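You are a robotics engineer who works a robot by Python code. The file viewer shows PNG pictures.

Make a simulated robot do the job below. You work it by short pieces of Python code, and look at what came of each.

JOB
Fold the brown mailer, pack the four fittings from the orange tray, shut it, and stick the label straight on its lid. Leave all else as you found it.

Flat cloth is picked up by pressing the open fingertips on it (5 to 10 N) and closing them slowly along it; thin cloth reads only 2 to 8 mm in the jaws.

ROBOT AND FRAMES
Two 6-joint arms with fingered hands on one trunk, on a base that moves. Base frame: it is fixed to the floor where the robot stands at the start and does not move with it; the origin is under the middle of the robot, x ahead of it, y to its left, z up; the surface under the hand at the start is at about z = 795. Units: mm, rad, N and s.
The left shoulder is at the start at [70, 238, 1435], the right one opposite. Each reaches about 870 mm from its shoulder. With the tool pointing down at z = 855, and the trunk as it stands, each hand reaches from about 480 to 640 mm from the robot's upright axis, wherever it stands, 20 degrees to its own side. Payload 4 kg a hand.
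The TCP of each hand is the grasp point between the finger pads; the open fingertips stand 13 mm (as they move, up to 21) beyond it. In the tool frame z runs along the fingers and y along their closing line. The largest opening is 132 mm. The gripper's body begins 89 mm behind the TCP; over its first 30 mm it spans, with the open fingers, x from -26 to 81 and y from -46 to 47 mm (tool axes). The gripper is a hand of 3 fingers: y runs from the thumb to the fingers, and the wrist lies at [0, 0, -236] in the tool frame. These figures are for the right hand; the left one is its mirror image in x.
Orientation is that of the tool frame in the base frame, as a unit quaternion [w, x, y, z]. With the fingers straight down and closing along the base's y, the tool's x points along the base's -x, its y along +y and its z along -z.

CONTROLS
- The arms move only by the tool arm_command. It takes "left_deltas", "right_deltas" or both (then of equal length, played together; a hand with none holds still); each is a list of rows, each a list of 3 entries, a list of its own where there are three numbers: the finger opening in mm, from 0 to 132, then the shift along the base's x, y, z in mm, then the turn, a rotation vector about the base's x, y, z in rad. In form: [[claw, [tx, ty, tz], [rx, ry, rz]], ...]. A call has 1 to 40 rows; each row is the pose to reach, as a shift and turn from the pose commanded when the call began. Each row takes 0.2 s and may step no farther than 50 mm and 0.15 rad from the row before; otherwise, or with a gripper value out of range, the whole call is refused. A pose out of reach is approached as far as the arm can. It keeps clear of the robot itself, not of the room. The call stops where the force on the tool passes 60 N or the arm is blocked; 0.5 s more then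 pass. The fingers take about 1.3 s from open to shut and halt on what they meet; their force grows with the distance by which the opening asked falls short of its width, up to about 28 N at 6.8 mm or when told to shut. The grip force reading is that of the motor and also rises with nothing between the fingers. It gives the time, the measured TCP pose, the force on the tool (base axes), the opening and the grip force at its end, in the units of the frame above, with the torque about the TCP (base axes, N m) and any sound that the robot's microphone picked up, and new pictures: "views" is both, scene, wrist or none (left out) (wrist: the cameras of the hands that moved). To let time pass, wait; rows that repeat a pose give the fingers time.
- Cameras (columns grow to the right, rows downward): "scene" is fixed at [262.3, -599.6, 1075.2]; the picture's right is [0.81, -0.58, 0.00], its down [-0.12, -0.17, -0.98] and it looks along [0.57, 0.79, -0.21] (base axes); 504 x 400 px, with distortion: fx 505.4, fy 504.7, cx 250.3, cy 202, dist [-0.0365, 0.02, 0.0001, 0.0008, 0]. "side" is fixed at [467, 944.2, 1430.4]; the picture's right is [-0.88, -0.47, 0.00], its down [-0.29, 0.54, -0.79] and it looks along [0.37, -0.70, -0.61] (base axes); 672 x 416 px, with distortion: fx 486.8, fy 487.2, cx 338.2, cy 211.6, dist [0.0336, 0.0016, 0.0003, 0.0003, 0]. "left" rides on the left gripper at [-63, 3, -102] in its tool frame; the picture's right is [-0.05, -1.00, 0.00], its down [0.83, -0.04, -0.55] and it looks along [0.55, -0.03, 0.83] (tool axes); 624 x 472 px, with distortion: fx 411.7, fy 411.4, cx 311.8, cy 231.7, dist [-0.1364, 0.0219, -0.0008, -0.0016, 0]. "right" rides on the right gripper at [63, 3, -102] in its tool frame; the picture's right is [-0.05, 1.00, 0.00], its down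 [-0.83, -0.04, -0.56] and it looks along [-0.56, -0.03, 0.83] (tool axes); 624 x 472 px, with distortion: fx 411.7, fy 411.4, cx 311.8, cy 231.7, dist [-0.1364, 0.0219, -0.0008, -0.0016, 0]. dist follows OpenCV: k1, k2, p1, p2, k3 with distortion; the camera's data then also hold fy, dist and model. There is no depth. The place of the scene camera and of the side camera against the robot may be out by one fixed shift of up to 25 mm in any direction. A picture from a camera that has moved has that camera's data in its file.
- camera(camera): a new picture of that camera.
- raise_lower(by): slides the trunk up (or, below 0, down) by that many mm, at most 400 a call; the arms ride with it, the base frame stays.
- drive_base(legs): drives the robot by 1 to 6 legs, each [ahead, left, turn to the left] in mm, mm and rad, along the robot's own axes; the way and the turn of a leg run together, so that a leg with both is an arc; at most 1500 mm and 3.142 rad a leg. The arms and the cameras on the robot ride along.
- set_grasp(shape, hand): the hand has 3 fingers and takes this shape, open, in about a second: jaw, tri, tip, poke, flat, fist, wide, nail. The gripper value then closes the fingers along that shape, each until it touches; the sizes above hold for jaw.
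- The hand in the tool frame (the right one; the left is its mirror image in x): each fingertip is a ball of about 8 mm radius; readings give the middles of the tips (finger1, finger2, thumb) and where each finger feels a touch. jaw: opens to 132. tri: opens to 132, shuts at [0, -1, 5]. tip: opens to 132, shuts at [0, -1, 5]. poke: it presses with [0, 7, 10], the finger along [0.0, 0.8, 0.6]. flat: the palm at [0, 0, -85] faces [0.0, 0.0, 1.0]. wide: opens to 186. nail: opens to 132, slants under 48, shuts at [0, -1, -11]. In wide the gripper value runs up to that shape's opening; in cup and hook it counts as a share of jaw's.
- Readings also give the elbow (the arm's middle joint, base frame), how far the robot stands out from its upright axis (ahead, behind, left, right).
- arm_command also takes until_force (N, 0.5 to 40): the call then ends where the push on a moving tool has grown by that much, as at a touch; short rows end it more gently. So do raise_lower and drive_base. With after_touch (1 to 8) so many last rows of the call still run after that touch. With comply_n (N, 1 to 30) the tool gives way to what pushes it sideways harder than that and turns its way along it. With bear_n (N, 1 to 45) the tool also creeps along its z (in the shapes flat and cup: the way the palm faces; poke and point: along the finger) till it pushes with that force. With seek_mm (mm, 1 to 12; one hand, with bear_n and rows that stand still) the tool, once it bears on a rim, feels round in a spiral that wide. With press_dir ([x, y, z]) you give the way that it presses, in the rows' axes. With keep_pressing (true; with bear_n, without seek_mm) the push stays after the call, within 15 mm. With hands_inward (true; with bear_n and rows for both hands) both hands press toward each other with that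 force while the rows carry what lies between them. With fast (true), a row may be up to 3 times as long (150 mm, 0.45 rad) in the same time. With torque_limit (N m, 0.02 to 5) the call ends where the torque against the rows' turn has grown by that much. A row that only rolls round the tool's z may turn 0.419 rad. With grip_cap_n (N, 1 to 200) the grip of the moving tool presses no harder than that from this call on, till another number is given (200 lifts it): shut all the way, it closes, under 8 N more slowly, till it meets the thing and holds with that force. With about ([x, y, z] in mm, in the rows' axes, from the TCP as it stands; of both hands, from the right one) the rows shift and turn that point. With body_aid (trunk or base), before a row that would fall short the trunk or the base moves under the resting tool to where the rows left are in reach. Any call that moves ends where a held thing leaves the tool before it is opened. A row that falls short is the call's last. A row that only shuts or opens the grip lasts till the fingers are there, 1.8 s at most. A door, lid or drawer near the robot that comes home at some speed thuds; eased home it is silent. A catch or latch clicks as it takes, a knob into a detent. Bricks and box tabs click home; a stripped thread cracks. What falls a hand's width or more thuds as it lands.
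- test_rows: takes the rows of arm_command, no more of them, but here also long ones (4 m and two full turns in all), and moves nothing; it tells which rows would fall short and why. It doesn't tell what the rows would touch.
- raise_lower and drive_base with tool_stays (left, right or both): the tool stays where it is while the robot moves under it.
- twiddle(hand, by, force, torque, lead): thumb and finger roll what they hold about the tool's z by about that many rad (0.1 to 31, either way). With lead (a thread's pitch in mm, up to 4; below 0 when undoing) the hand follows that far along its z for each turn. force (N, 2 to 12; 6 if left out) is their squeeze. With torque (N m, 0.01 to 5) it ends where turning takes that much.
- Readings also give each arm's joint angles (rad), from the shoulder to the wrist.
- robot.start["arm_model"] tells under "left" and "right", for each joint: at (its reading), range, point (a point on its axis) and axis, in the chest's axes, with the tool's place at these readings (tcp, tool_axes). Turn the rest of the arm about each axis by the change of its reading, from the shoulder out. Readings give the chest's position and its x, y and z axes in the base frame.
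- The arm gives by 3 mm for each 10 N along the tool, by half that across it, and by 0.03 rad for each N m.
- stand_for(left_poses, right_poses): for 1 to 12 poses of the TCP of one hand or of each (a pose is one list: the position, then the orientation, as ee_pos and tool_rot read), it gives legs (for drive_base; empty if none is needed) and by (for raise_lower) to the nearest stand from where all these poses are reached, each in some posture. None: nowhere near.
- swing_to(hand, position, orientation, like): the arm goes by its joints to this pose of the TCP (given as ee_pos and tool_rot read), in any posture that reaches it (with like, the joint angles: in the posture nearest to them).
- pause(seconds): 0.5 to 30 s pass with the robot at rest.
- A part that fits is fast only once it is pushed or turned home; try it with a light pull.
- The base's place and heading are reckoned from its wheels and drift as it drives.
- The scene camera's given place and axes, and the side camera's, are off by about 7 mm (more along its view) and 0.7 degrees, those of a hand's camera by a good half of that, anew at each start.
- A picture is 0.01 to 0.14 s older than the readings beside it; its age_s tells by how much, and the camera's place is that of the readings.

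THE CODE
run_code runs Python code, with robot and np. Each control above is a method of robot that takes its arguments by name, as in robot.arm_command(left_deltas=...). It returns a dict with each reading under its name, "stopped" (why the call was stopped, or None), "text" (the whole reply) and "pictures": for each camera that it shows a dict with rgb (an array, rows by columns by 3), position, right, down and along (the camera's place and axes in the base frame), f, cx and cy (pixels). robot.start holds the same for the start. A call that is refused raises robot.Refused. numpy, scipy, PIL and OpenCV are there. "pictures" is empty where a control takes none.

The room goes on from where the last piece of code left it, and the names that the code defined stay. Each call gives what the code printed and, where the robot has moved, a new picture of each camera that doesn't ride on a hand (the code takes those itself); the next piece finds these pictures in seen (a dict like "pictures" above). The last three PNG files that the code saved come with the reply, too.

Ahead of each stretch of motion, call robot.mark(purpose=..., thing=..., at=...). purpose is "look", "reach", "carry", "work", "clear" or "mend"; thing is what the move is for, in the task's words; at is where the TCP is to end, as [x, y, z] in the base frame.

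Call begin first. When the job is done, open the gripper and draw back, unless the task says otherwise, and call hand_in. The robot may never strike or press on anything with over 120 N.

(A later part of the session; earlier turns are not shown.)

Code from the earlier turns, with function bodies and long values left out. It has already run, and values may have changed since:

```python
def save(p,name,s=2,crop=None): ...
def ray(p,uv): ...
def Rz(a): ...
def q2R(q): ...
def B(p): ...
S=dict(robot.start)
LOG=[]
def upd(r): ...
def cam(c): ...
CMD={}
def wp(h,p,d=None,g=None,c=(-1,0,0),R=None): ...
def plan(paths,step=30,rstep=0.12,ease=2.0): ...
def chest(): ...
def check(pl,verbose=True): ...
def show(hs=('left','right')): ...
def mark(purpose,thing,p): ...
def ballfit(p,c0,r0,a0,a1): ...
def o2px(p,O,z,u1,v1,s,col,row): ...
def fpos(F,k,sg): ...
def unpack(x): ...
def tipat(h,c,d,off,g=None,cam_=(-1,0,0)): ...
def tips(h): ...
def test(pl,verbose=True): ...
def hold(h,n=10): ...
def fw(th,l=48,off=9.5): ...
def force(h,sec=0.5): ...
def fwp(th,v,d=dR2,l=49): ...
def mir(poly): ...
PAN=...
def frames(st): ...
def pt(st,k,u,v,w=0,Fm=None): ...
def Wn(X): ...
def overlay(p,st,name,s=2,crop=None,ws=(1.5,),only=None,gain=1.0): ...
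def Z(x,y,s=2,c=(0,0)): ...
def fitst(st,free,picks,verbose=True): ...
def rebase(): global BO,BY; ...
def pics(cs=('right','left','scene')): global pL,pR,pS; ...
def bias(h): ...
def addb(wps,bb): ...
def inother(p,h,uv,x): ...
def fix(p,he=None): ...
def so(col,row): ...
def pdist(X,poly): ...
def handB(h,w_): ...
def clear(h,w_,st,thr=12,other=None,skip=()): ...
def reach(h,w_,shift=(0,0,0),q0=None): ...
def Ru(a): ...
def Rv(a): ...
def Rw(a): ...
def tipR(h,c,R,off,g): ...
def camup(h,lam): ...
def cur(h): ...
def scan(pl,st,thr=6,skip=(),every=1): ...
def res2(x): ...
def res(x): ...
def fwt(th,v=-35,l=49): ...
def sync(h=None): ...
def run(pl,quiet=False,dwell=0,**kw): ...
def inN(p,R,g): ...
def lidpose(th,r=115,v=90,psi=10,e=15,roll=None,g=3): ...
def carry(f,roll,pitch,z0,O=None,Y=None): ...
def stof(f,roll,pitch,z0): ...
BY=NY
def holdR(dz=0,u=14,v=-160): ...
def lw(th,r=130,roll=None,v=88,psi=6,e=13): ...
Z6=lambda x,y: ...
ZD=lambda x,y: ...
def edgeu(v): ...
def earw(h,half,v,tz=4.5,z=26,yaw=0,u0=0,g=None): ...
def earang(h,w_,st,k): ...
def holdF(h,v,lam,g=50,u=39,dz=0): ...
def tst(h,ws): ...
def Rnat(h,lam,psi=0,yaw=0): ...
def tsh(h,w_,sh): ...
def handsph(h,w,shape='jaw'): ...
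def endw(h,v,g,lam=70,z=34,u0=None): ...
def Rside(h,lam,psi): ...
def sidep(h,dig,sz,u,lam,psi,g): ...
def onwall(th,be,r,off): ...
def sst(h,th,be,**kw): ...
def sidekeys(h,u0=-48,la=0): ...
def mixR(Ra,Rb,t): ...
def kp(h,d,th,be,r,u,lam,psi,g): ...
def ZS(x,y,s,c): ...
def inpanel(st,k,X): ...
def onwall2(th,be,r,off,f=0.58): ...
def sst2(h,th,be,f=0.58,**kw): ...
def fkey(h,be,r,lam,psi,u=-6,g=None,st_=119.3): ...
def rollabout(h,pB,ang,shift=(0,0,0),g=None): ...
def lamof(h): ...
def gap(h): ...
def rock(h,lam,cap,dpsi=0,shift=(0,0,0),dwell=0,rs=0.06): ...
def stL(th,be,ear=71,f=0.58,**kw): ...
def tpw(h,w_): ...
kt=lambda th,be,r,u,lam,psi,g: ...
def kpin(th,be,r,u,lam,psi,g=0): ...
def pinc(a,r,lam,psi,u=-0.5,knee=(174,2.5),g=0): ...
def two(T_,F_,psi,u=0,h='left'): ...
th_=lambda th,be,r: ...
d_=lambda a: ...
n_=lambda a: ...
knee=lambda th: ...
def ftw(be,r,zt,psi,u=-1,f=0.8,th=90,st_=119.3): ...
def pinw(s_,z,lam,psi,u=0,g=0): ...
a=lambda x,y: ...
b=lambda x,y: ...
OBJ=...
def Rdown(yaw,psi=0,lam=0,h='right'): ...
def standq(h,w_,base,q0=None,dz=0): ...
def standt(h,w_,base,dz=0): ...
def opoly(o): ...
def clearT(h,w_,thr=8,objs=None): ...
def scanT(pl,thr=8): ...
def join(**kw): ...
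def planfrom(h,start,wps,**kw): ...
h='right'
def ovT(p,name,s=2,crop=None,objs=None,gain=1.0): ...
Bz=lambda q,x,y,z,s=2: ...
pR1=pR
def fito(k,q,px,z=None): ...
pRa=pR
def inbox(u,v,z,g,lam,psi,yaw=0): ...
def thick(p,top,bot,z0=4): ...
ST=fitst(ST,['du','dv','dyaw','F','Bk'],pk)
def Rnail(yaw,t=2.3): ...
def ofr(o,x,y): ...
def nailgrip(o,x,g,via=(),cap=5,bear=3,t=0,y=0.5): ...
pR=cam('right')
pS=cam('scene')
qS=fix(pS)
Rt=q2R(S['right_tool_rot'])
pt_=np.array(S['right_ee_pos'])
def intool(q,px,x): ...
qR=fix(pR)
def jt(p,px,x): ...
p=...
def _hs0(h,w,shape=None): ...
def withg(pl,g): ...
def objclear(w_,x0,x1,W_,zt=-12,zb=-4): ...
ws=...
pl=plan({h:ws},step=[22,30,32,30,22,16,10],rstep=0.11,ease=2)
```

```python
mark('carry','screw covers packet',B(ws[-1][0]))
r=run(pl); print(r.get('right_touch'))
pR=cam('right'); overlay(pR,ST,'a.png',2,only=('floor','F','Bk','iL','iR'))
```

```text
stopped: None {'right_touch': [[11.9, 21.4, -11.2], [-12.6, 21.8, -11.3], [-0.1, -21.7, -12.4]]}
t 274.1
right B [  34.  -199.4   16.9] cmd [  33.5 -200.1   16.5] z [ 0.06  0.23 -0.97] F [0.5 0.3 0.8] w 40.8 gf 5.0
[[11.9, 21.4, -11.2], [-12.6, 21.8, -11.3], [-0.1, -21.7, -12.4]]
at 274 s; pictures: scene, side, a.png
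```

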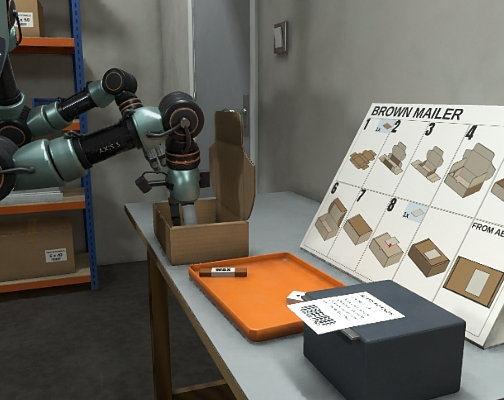

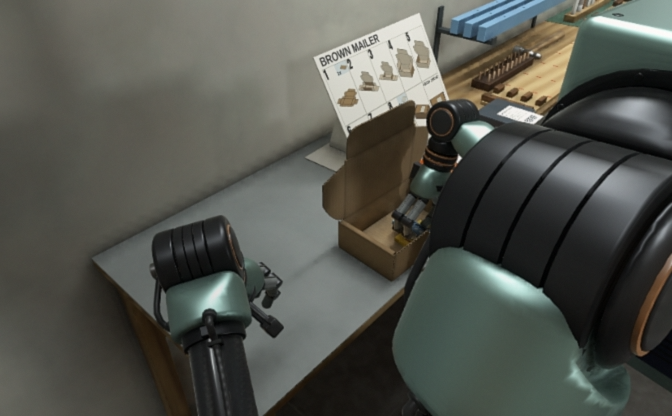

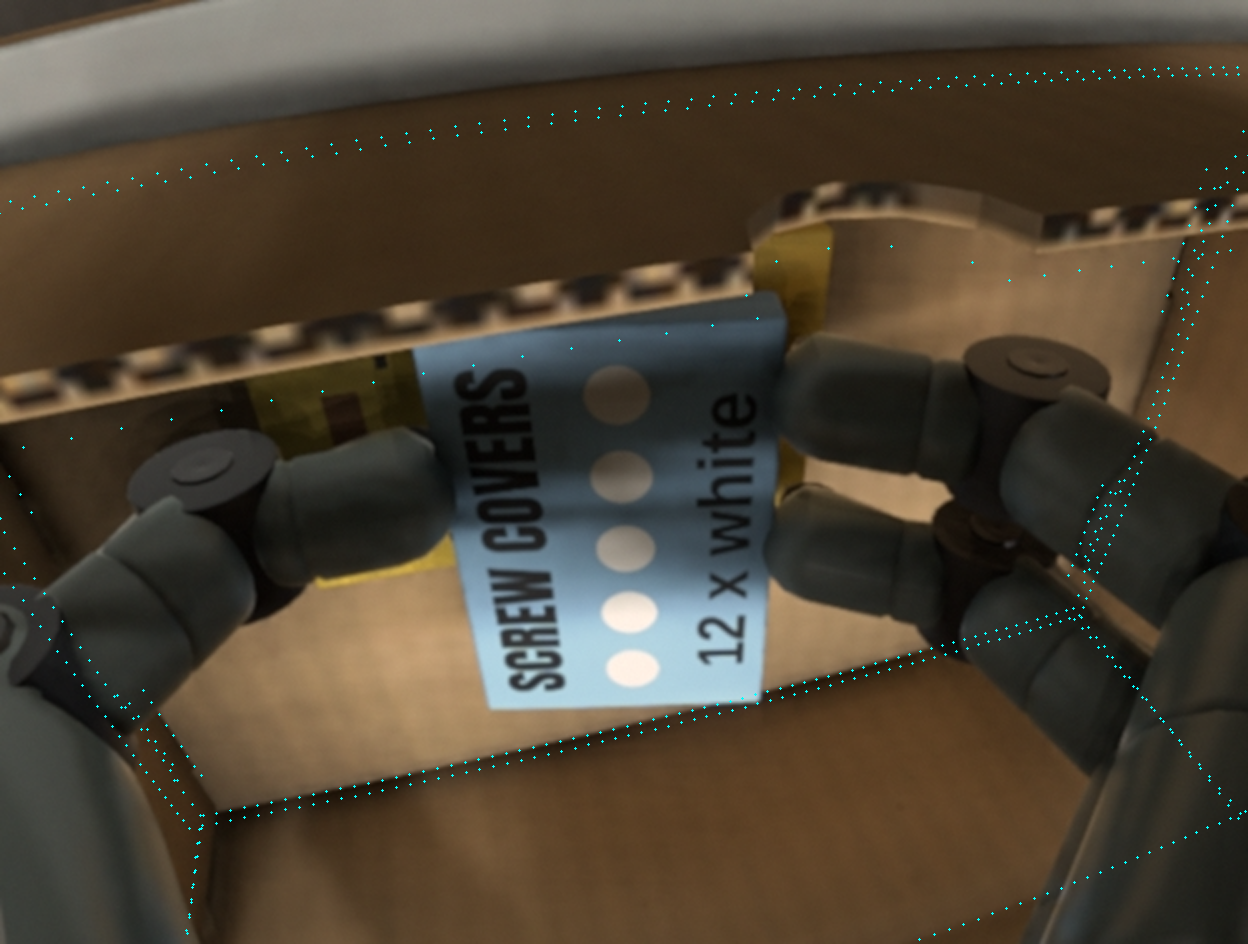

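```python
o=OBJ['plate']; o['W']=28; p0,R0,_=CMD[h]
wH=wp(h,(*ofr(o,-9,0.5),24),g=39,R=Rdown(o['a']))
ws=[(p0+[0,0,1.]+Rz(BY)@np.array([0,1.0,0]),R0,49),inbox(-25,-10,40,49,14.5,5),inbox(-24,-12,68,48,15,9),inbox(-24,-45,88,46,13,14),inbox(-24,-135,88,44,9,13),wp(h,(70,-440,72),g=41,R=Rdown(-24,6,2)),wp(h,(125,-505,44),g=39,R=Rdown(-40,1)),wH]
pl=plan({h:ws},step=[1.2,16,24,32,36,38,32,16],rstep=0.13,ease=1.5); check(pl); print([round(w_[2]) for w_ in pl[h]])
pl[h]=[(p0,R0,49)]*2+pl[h][1:]; pl[h]=[(p,R,49 if i<4 else g) for i,(p,R,g) in enumerate(pl[h])]
scan(pl,ST,14); scanT(pl,10)
mark('reach','white plate',B(wH[0]))
r=run(pl,dwell=1); print(S['right_fingertips'])
pics(); pD=cam('side'); ovT(pR,'a.png'); overlay(pD,ST,'b.png',s=5,crop=(300,90,470,300))
```

```text
right rows 19 min margin 0.07 at 5, err 0.0, max dq 0.24 q [ 0.88  0.37  0.    0.6   0.23 -1.51 -1.21]
[7, 27, 48, 49, 49, 48, 46, 45, 45, 44, 43, 42, 41, 41, 40, 39, 39, 39, 39]
right clear: {'floor': (9, 'th_0tip', 0), 'eFR': (8, 'th_2', 0), 'oR': (12, 'th_2', 0), 'tR': (8, 'th_2', 4), 'iR': (5, 'th_2', 0), 'table': (12, 'th_0tip', 0)}
right tray: {}
t 279.3
right B [ 141.8 -522.    22.7] cmd [ 142.2 -519.8   24. ] z [-0.    0.01 -1.  ] F [0.8 0.8 0. ] w 40.5 gf 0.1
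[[12.3, 27.9, -10.8], [-11.9, 28.6, -11.0], [0.1, -28.2, -12.2]]
at 279 s; pictures: scene, side, a.png, b.png
```

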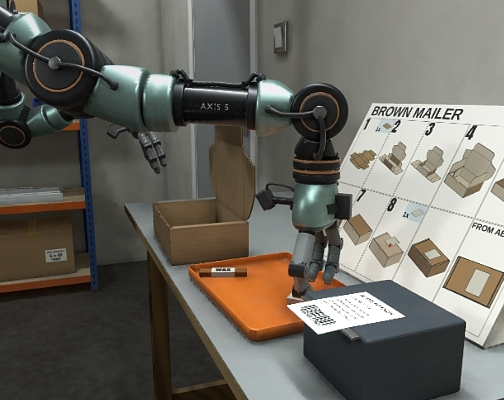

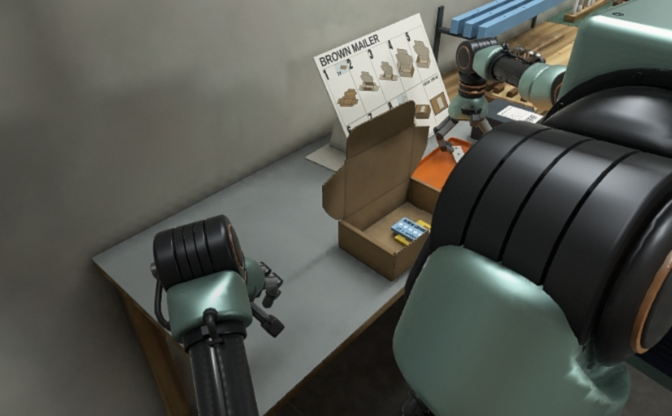

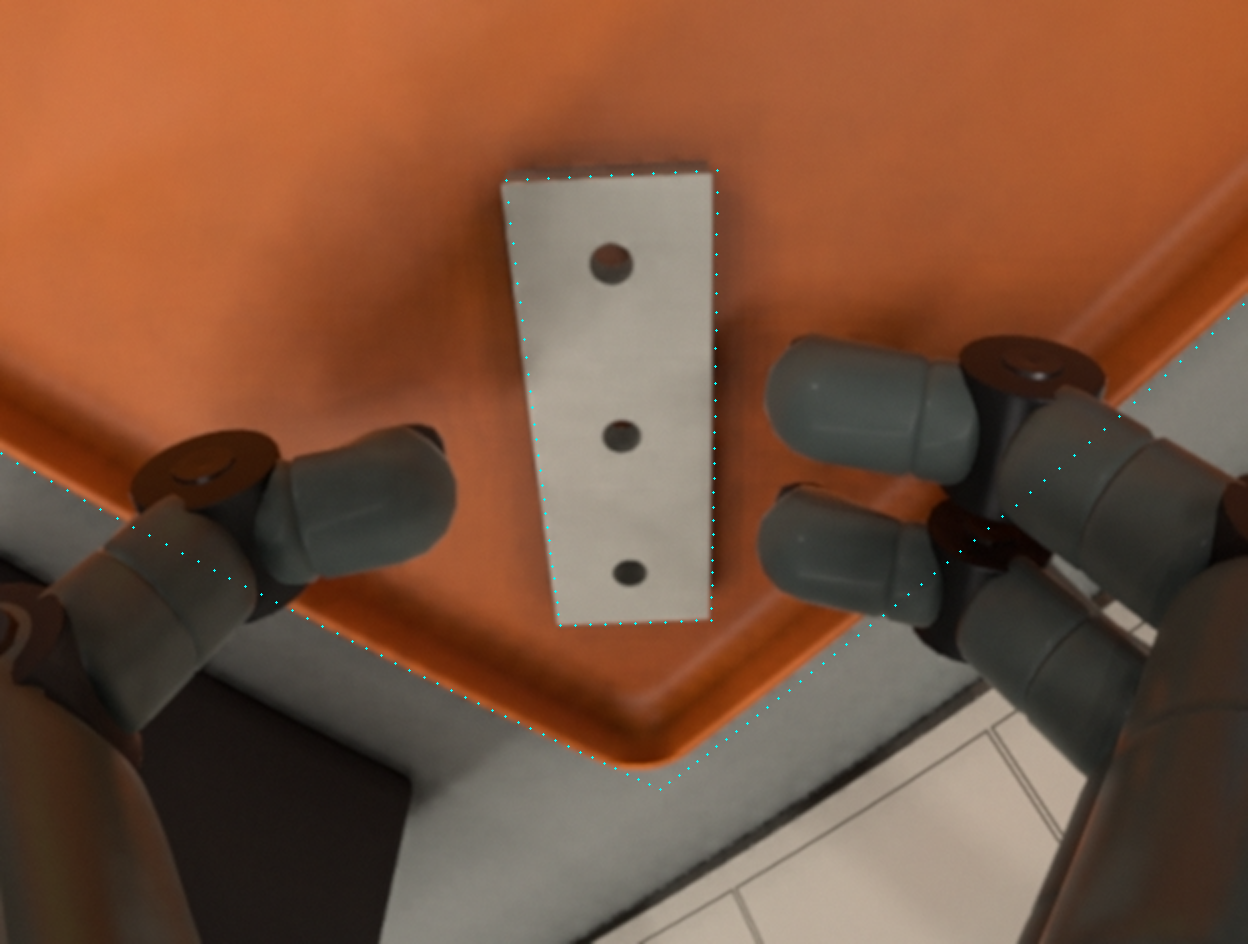

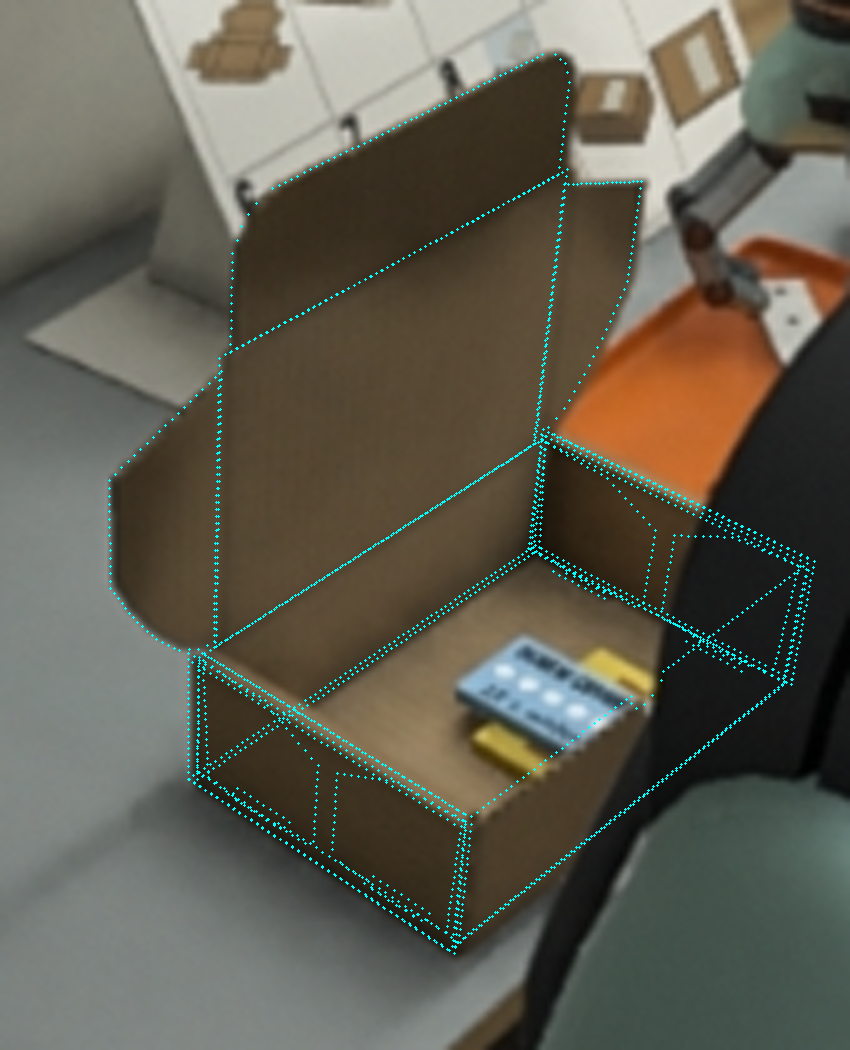

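```python
mark('reach','white plate',(*ofr(o,-9,0),2))
ok=nailgrip(o,-9,39,y=0.2,bear=4)
if ok:
    mark('carry','white plate',B(CMD[h][0])+[0,0,28])
    r=upd(robot.arm_command(right_deltas=[[0,[0,0,z],[0,0,0]] for z in (3,8,15,22,28)])); sync(h)
    print(r['stopped'],r.get('right_touch')); show([h]); print(S['right_fingertips'])
pR=cam('right'); save(pR,'a.png',2)
```

```text
None [[11.2, 23.0, -3.6], [-12.1, 23.3, -2.5], [-0.1, -28.6, -3.1]]
right B [ 142.3 -520.2    1.1] cmd [ 1.424e+02 -5.201e+02  5.000e-01] z [-0. -0. -1.] F [-0.3 -0.7  2.1] w 40.4 gf 0.1
[[-21.0, 28.3, 11.8], [3.2, 29.1, 11.9], [-8.5, -27.8, 13.5]]
None [[11.7, 13.4, -8.2], [-12.4, 13.2, -8.1], [-0.3, -16.7, -10.9]]
right B [ 1.401e+02 -5.203e+02 -1.000e-01] cmd [ 140.2 -520.2   -1.6] z [-0. -0. -1.] F [-1.  -0.6  5.1] w 24.7 gf 5.0
[[12.4, 18.7, -11.3], [-12.3, 19.0, -12.0], [-0.3, -23.1, -13.3]]
None [[11.6, 12.0, -11.0], [-10.8, 12.1, -11.4], [0.1, -15.9, -10.8]]
right B [ 140.6 -520.5   27.8] cmd [ 140.6 -520.5   27.8] z [-0.01 -0.   -1.  ] F [ 0.  -0.8  0.2] w 23.8 gf 5.0
[[12.1, 18.1, -10.5], [-12.4, 17.9, -11.2], [0.0, -22.5, -12.0]]
at 285 s; pictures: scene, side, a.png
```

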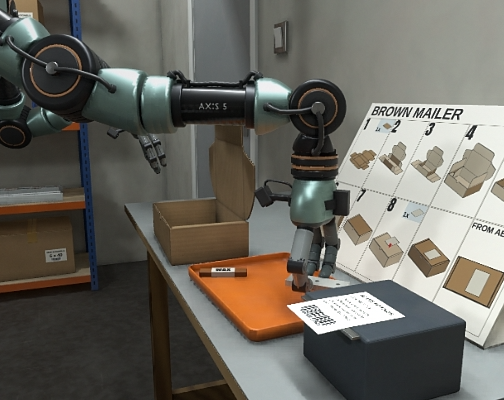

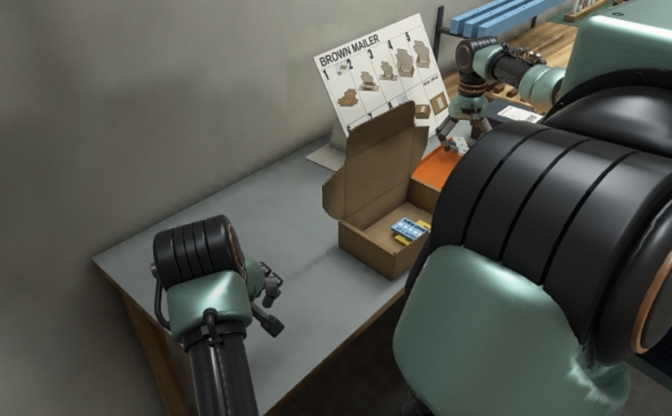

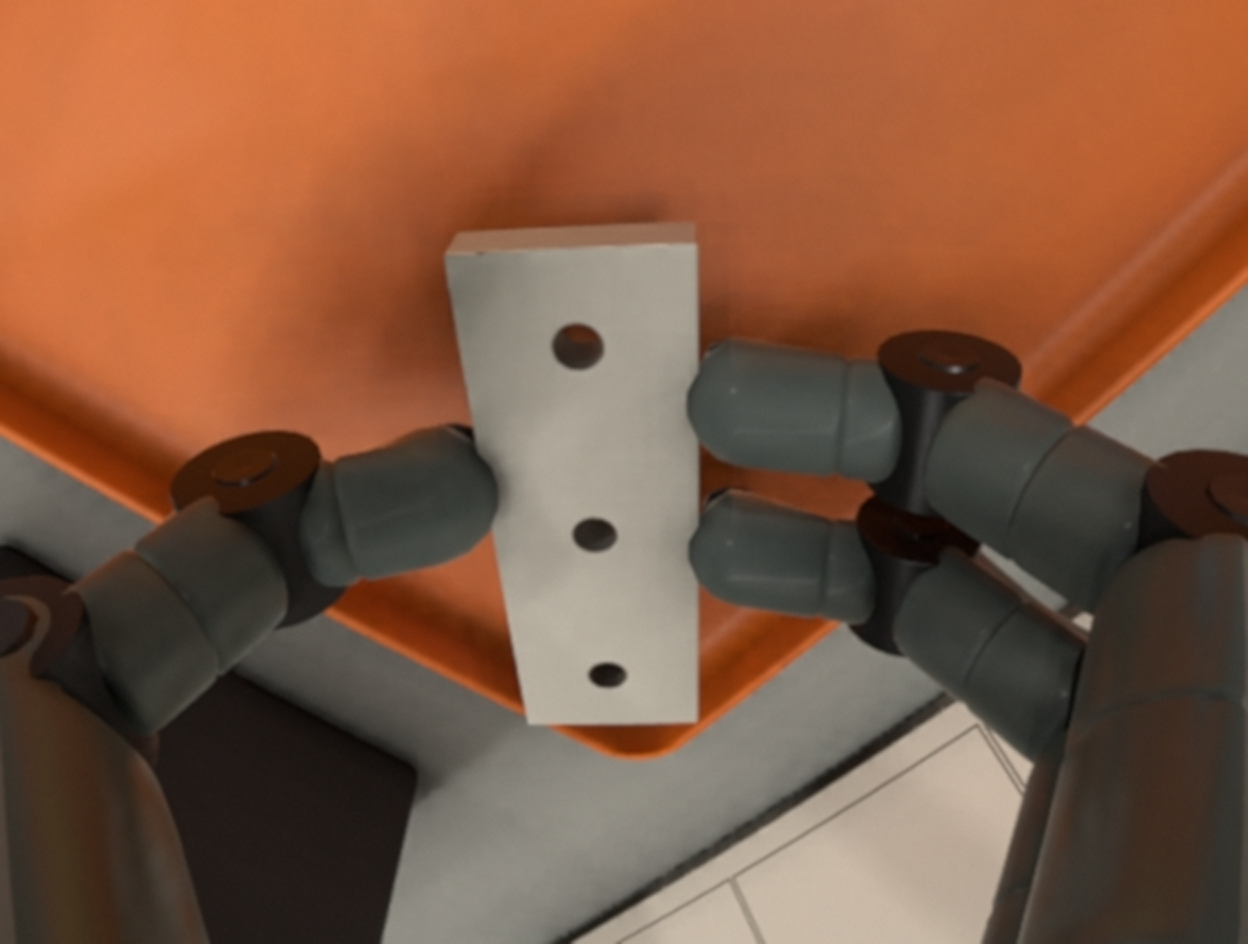

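```python
del OBJ['plate']
ws=[wp(h,(118,-500,54),g=0,R=Rdown(-36,2)),wp(h,(48,-405,86),g=0,R=Rdown(-14,9,3)),inbox(-22,-130,92,0,9,13),inbox(-22,-45,90,0,13,14),inbox(-21,-13,68,0,15,9),inbox(-20,-11,44,0,14,5),inbox(-20,-11,23.5,0,13.2,3)]
pl=plan({h:ws},step=[22,32,32,30,22,16,10],rstep=0.11,ease=2); check(pl); scan(withg(pl,24),ST,16); print(test(pl)); print(min(objclear(w_,32,-50,28) for w_ in pl[h]))
mark('carry','white plate',B(ws[-1][0]))
r=run(pl); print(r.get('right_touch'))
pR=cam('right'); overlay(pR,ST,'a.png',2,only=('floor','F','Bk','iL','iR'))
```

```text
right rows 19 min margin 0.07 at 12, err 0.0, max dq 0.21 q [ 0.21 -0.13  0.    1.71  0.11 -1.89 -1.6 ]
right clear: {'tR': (15, 'th_2', 16), 'iR': (14, 'th_2', 16)}
True
(12, 'F')
stopped: None {'right_touch': [[12.3, 11.6, -10.4], [-11.6, 12.0, -10.8], [-0.2, -18.1, -8.1]]}
t 289.0
right B [  39.1 -196.7   24.1] cmd [  38.6 -199.2   23.5] z [ 0.06  0.23 -0.97] F [-0.9 -0.5  2.3] w 23.8 gf 4.5
[[12.3, 11.6, -10.4], [-11.6, 12.0, -10.8], [-0.2, -18.1, -8.1]]
at 289 s; pictures: scene, side, a.png
```

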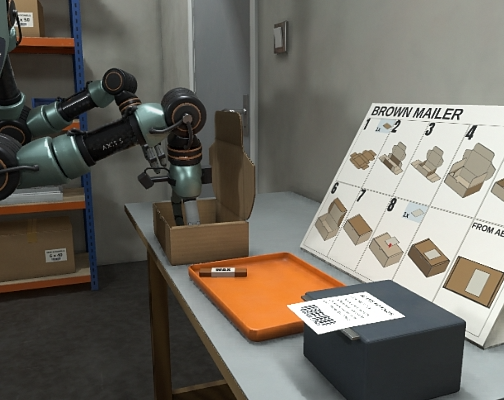

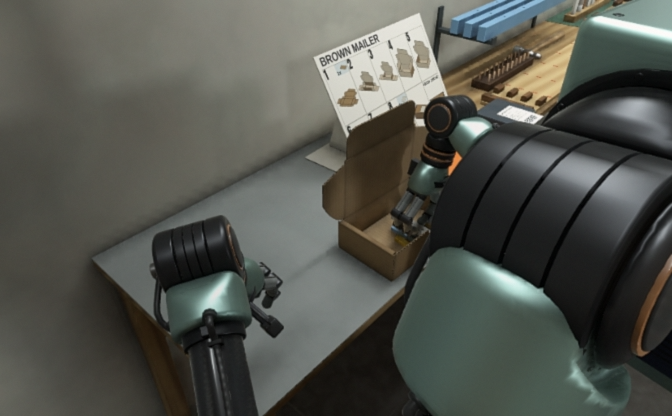

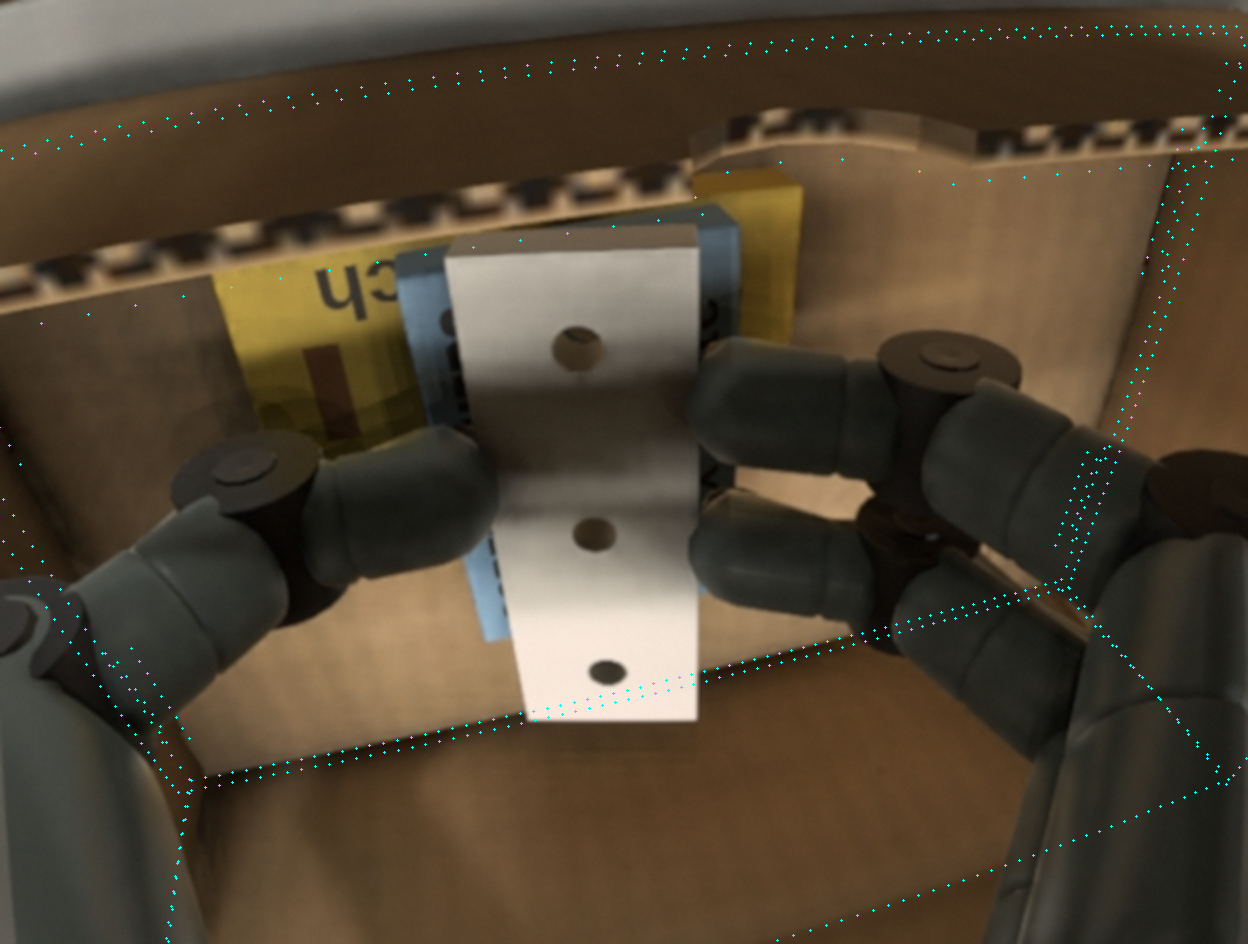

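```python
o=OBJ['wax']; o.update(c=(57.1,-377),a=-15.8,W=16.5,top=11.7); p0,R0,_=CMD[h]
Rk=Rnail(o['a'],8)
def rake(x,y,z,g=70): return tipR(h,(*ofr(o,x,y),z),Rk,(0,g/2+8.3,4.8),g)
wH=rake(10,13,42)
ws=[(p0+[0,0,2.],R0,33),inbox(-20,-10,46,33,14.5,5),inbox(-21,-13,70,33,15,9),inbox(-22,-45,88,33,13,14),inbox(-20,-140,92,36,8,13),wp(h,(48,-400,84),g=60,R=Rnail(-10,2)@Rv(0)),wH]
ws[5]=wp(h,(46,-398,82),g=58,R=Rv(-9)@Rnail(-10,2))
pl=plan({h:ws},step=[2,16,24,32,34,28,16],rstep=0.12,ease=1.5); check(pl)
pl[h]=[(p0+[0,0,0.7],R0,33),(p0+[0,0,1.5],R0,33)]+[(p,R,max(g,33)) for p,R,g in pl[h][1:]]
scan(pl,ST,14); scanT(pl,10)
mark('reach','wax stick',B(wH[0]))
r=run(pl,dwell=2); print(S['right_fingertips'])
pics(); pD=cam('side'); ovT(pR,'a.png'); overlay(pD,ST,'b.png',s=5,crop=(300,90,470,300))
```

```text
right rows 14 min margin 0.05 at 12, err 0.0, max dq 0.14 q [ 0.41  0.22  0.    1.52  0.07 -1.95 -1.46]
right clear: {'iR': (13, 'th_2', 0), 'tR': (14, 'th_2', 3)}
right tray: {}
stopped: None {'left_mean force': [-0.07, -0.13, -0.09], 'right_mean force': [0.03, -0.06, -0.06]}
t 294.0
right B [  57.3 -410.6   52. ] cmd [  58.8 -407.8   52.8] z [-0.04 -0.13 -0.99] F [ 0.3  0.2 -0.3] w 70.0 gf 0.1
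[[12.0, 42.5, 3.6], [-11.2, 43.4, 3.7], [-0.3, -44.5, 1.5]]
at 294 s; pictures: scene, side, a.png, b.png
```

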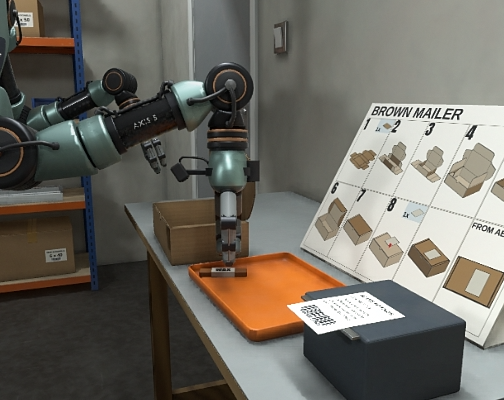

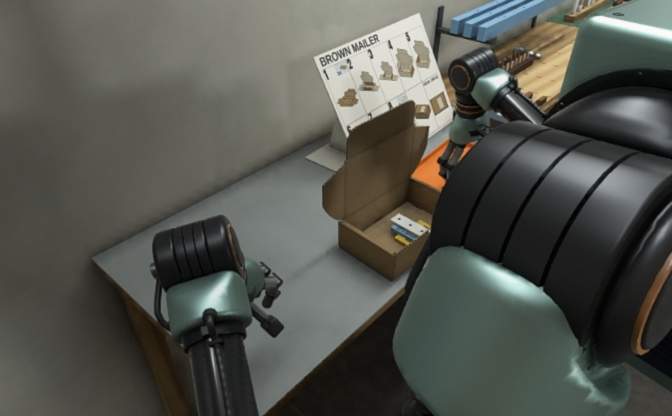

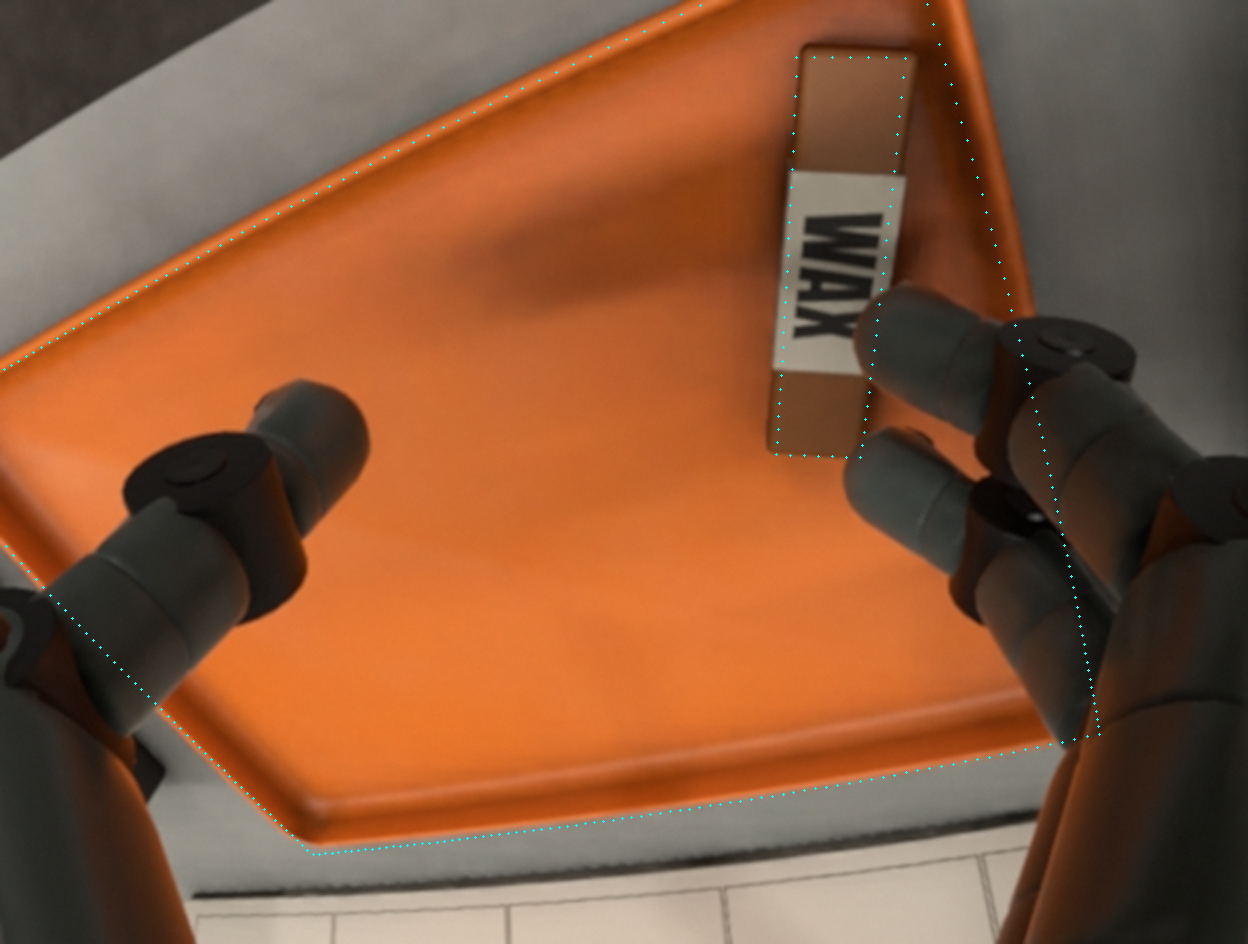

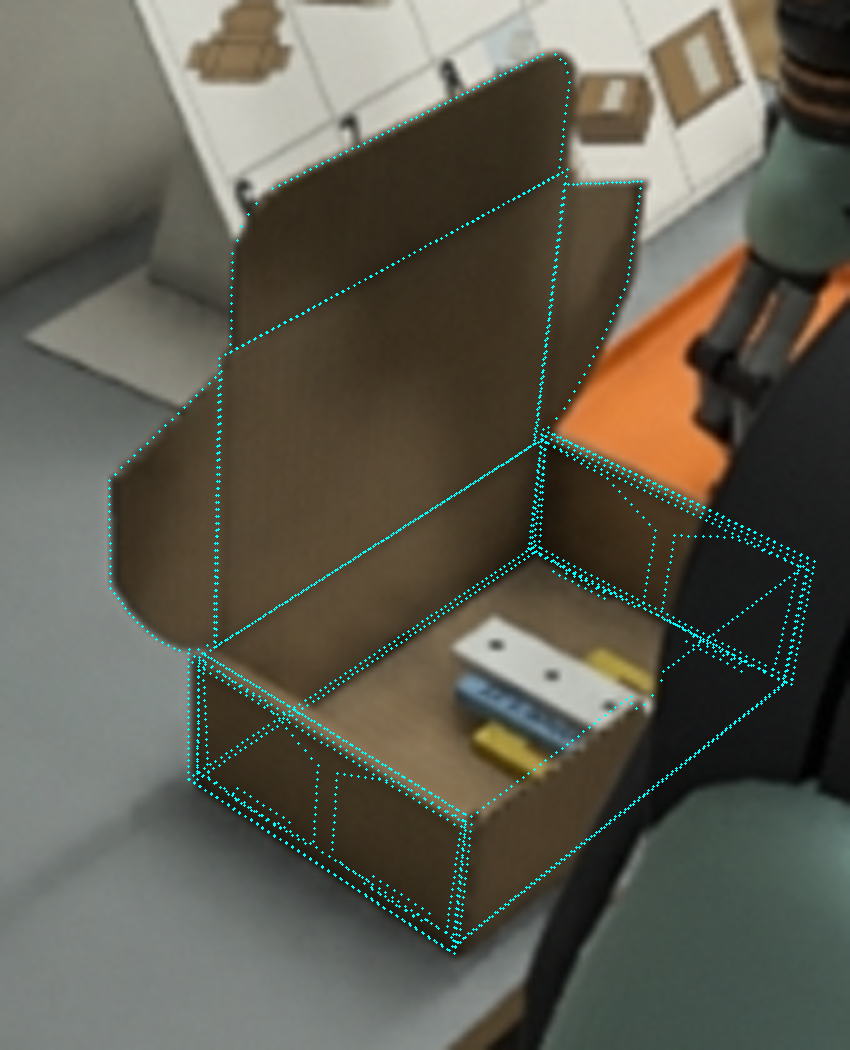

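```python
qR=fix(pR); fito('wax',qR,[(805,49),(915,54),(858,457),(771,453)])
o=OBJ['wax']; Ro=Rw(o['a'])
for n,pts,z in [('outer',[(966,0),(1031,300)],18),('inner top',[(948,10),(1012,300)],18),('floor edge',[(915,20),(965,290)],5)]:
    print(n,[((Bz(qR,*p_,z)-[*o['c'],0])@Ro).round(1).tolist() for p_ in pts],[Bz(qR,*p_,z) for p_ in pts])
print(((tips(h)-[*o['c'],0])@Ro).round(1))
save(np.clip(np.asarray(pR['rgb'])*1.6,0,255),'a.png',6,crop=(380,0,540,170))
```

```text
wax [  56.7 -376.6] -17.5 [np.float64(16.8), np.float64(73.4), np.float64(17.1), np.float64(73.8)]
outer [[-45.2, 13.5, 18.0], [-0.3, 31.9, 18.0]] [array([  17.6, -350.1,   18. ]), array([  66., -346.,   18.])]
inner top [[-43.7, 11.1, 18.0], [-0.1, 28.7, 18.0]] [array([  18.3, -352.8,   18. ]), array([  65.2, -349.1,   18. ])]
floor edge [[-41.2, 9.0, 5.0], [3.7, 24.4, 5.0]] [array([  20.1, -355.6,    5. ]), array([  67.5, -354.4,    5. ])]
[[ -2.6   8.9  42.7]
 [ 20.6  10.6  42.4]
 [ 12.7 -76.5  56.6]]
at 294 s; pictures: a.png
```

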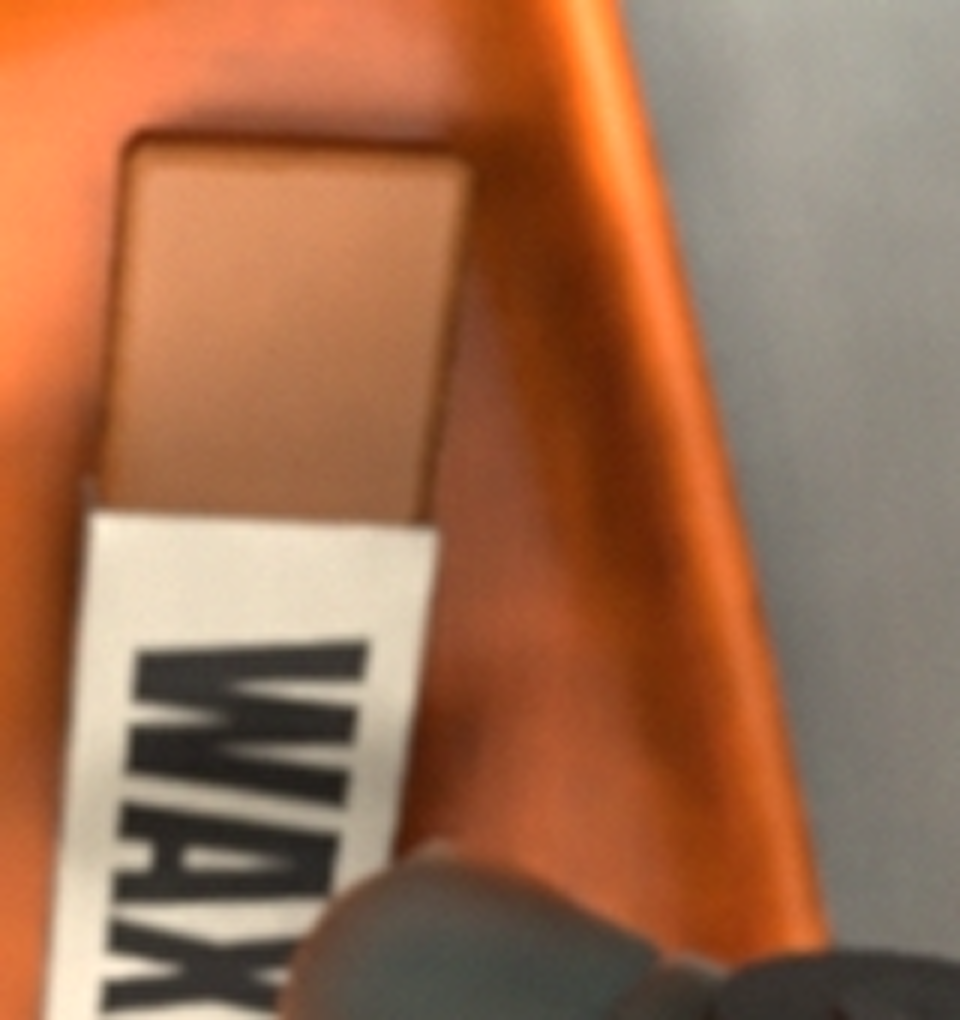

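```python
o['W']=17; Rk=Rnail(o['a'],8)
def rake(x,y,z,g=70): return tipR(h,(*ofr(o,x,y),z),Rk,(0,43,3.7),g)
wa=rake(8,16.3,27); wb=rake(8,16.3,15.5); wc=rake(9,6,15.3); wd=rake(11,-14,15.3)
pl=plan({h:[wa,wb]},step=[10,6],ease=1.0); mark('work','wax stick',B(wd[0]))
r=run(pl,until_force=3); print(((tips(h)-[*o['c'],0])@Ro).round(1).tolist(),r.get('right_touch'))
if tips(h)[:2,2].mean()<18:
    pl=plan({h:[wc,wd]},step=8,ease=1.2); r=run(pl)
pR=cam('right'); ovT(pR,'a.png')
```

```text
stopped: None {'right_touch': [[13.5, 53.7, 0.7], None, None]}
t 295.8
right B [  57.7 -403.5   24.9] cmd [  56.6 -403.5   25.1] z [-0.04 -0.14 -0.99] F [0.8 0.2 0.1] w 70.0 gf 0.1
[[-3.5, 16.0, 15.0], [20.3, 17.0, 15.0], [9.4, -69.7, 29.9]] [[13.5, 53.7, 0.7], None, None]
t 297.5
right B [  51.  -433.9   25.3] cmd [  50.3 -433.3   24.9] z [-0.05 -0.13 -0.99] F [-1.2 -0.2 -0.1] w 69.7 gf 0.0
at 297 s; pictures: scene, side, a.png
```

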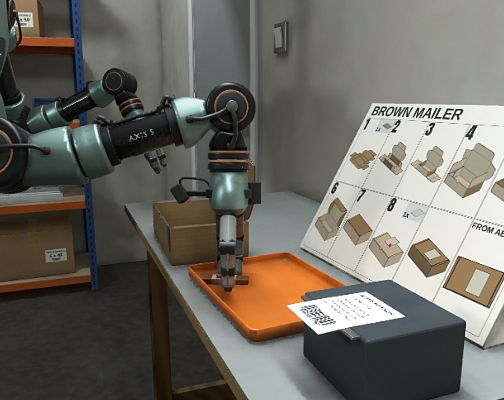

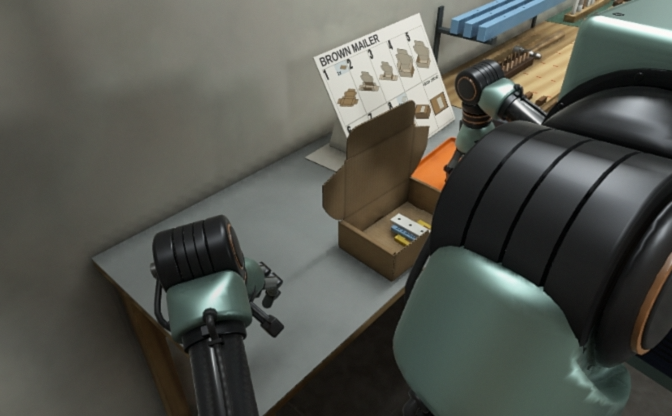

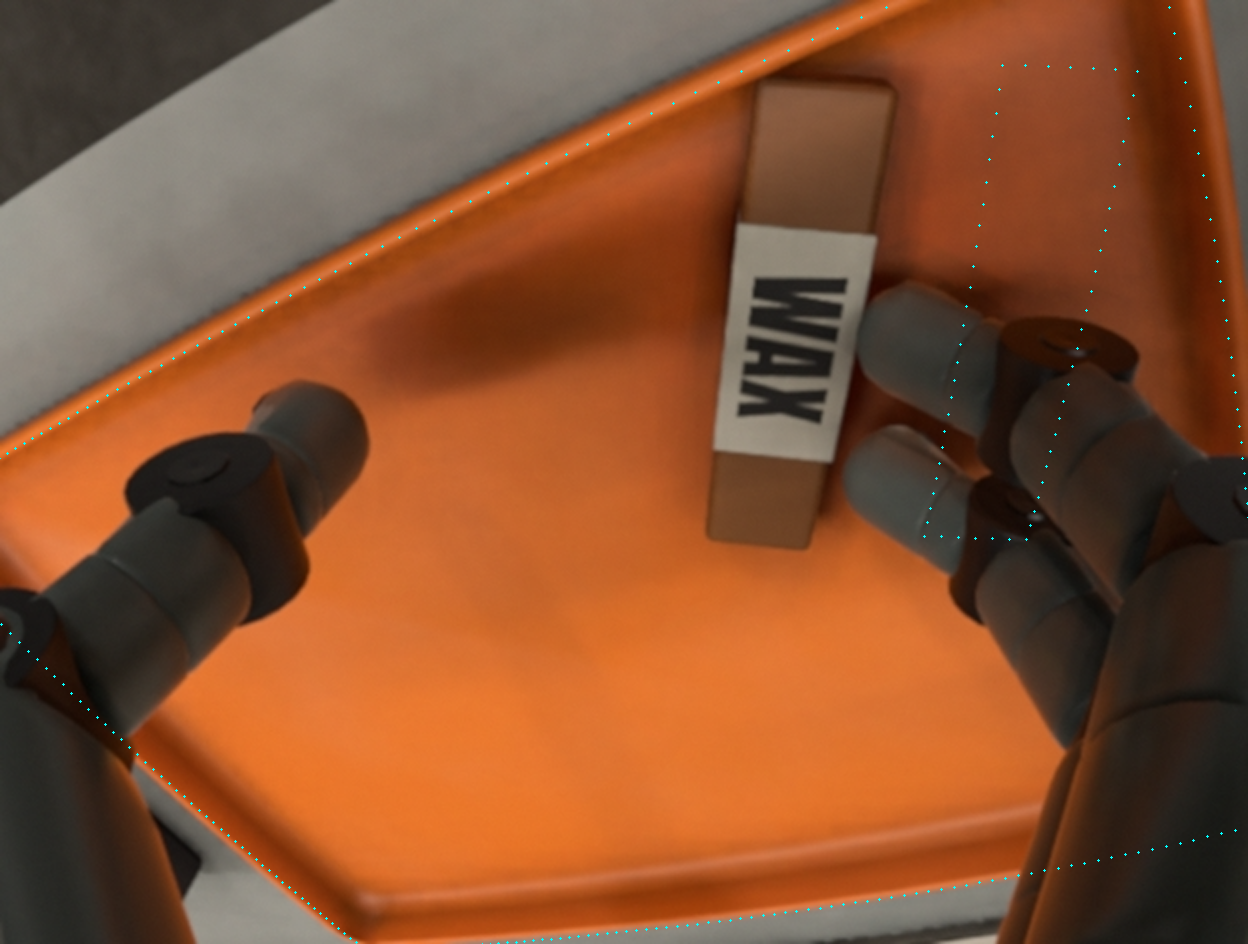

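```python
qR=fix(pR); fito('wax',qR,[(759,83),(894,90),(809,547),(708,540)]); o=OBJ['wax']; p0,R0,_=CMD[h]
c_=ofr(o,0,1.0)
ws=[(p0+[0,0,7.]+Rz(BY)@np.array([1,4,0]),R0,68),wp(h,(*ofr(o,1,-6),28),g=45,R=Rnail(o['a'],2)),wp(h,(*c_,20),g=29,R=Rnail(o['a'],0))]
pl=plan({h:ws},step=[8,12,6],ease=1.0); scanT(pl,8); print(clearT(h,wp(h,(*c_,1),g=29,R=Rnail(o['a'],0)),14))
mark('reach','wax stick',(*c_,1))
r=run(pl,dwell=1); print(S['right_fingertips'])
pR=cam('right'); ovT(pR,'a.png')
```

```text
wax [  49.6 -409. ] -22.2 [np.float64(16.8), np.float64(73.4), np.float64(17.3), np.float64(73.6)]
right tray: {'trayfloor': (6, 'f2_0tip', 0), 'wax': (5, 'f1_0tip', 0)}
{'rim': (0, 'f1_1'), 'trayfloor': (-1, 'f1_0tip'), 'wax': (5, 'th_0tip')}
t 299.3
right B [  50.  -407.1   18.5] cmd [  50. -408.   20.] z [ 0.  0. -1.] F [-0.3  0.6  0.7] w 32.1 gf 4.0
[[11.7, 22.9, -11.6], [-11.6, 22.4, -10.6], [0.5, -25.8, -11.9]]
at 299 s; pictures: scene, side, a.png
```

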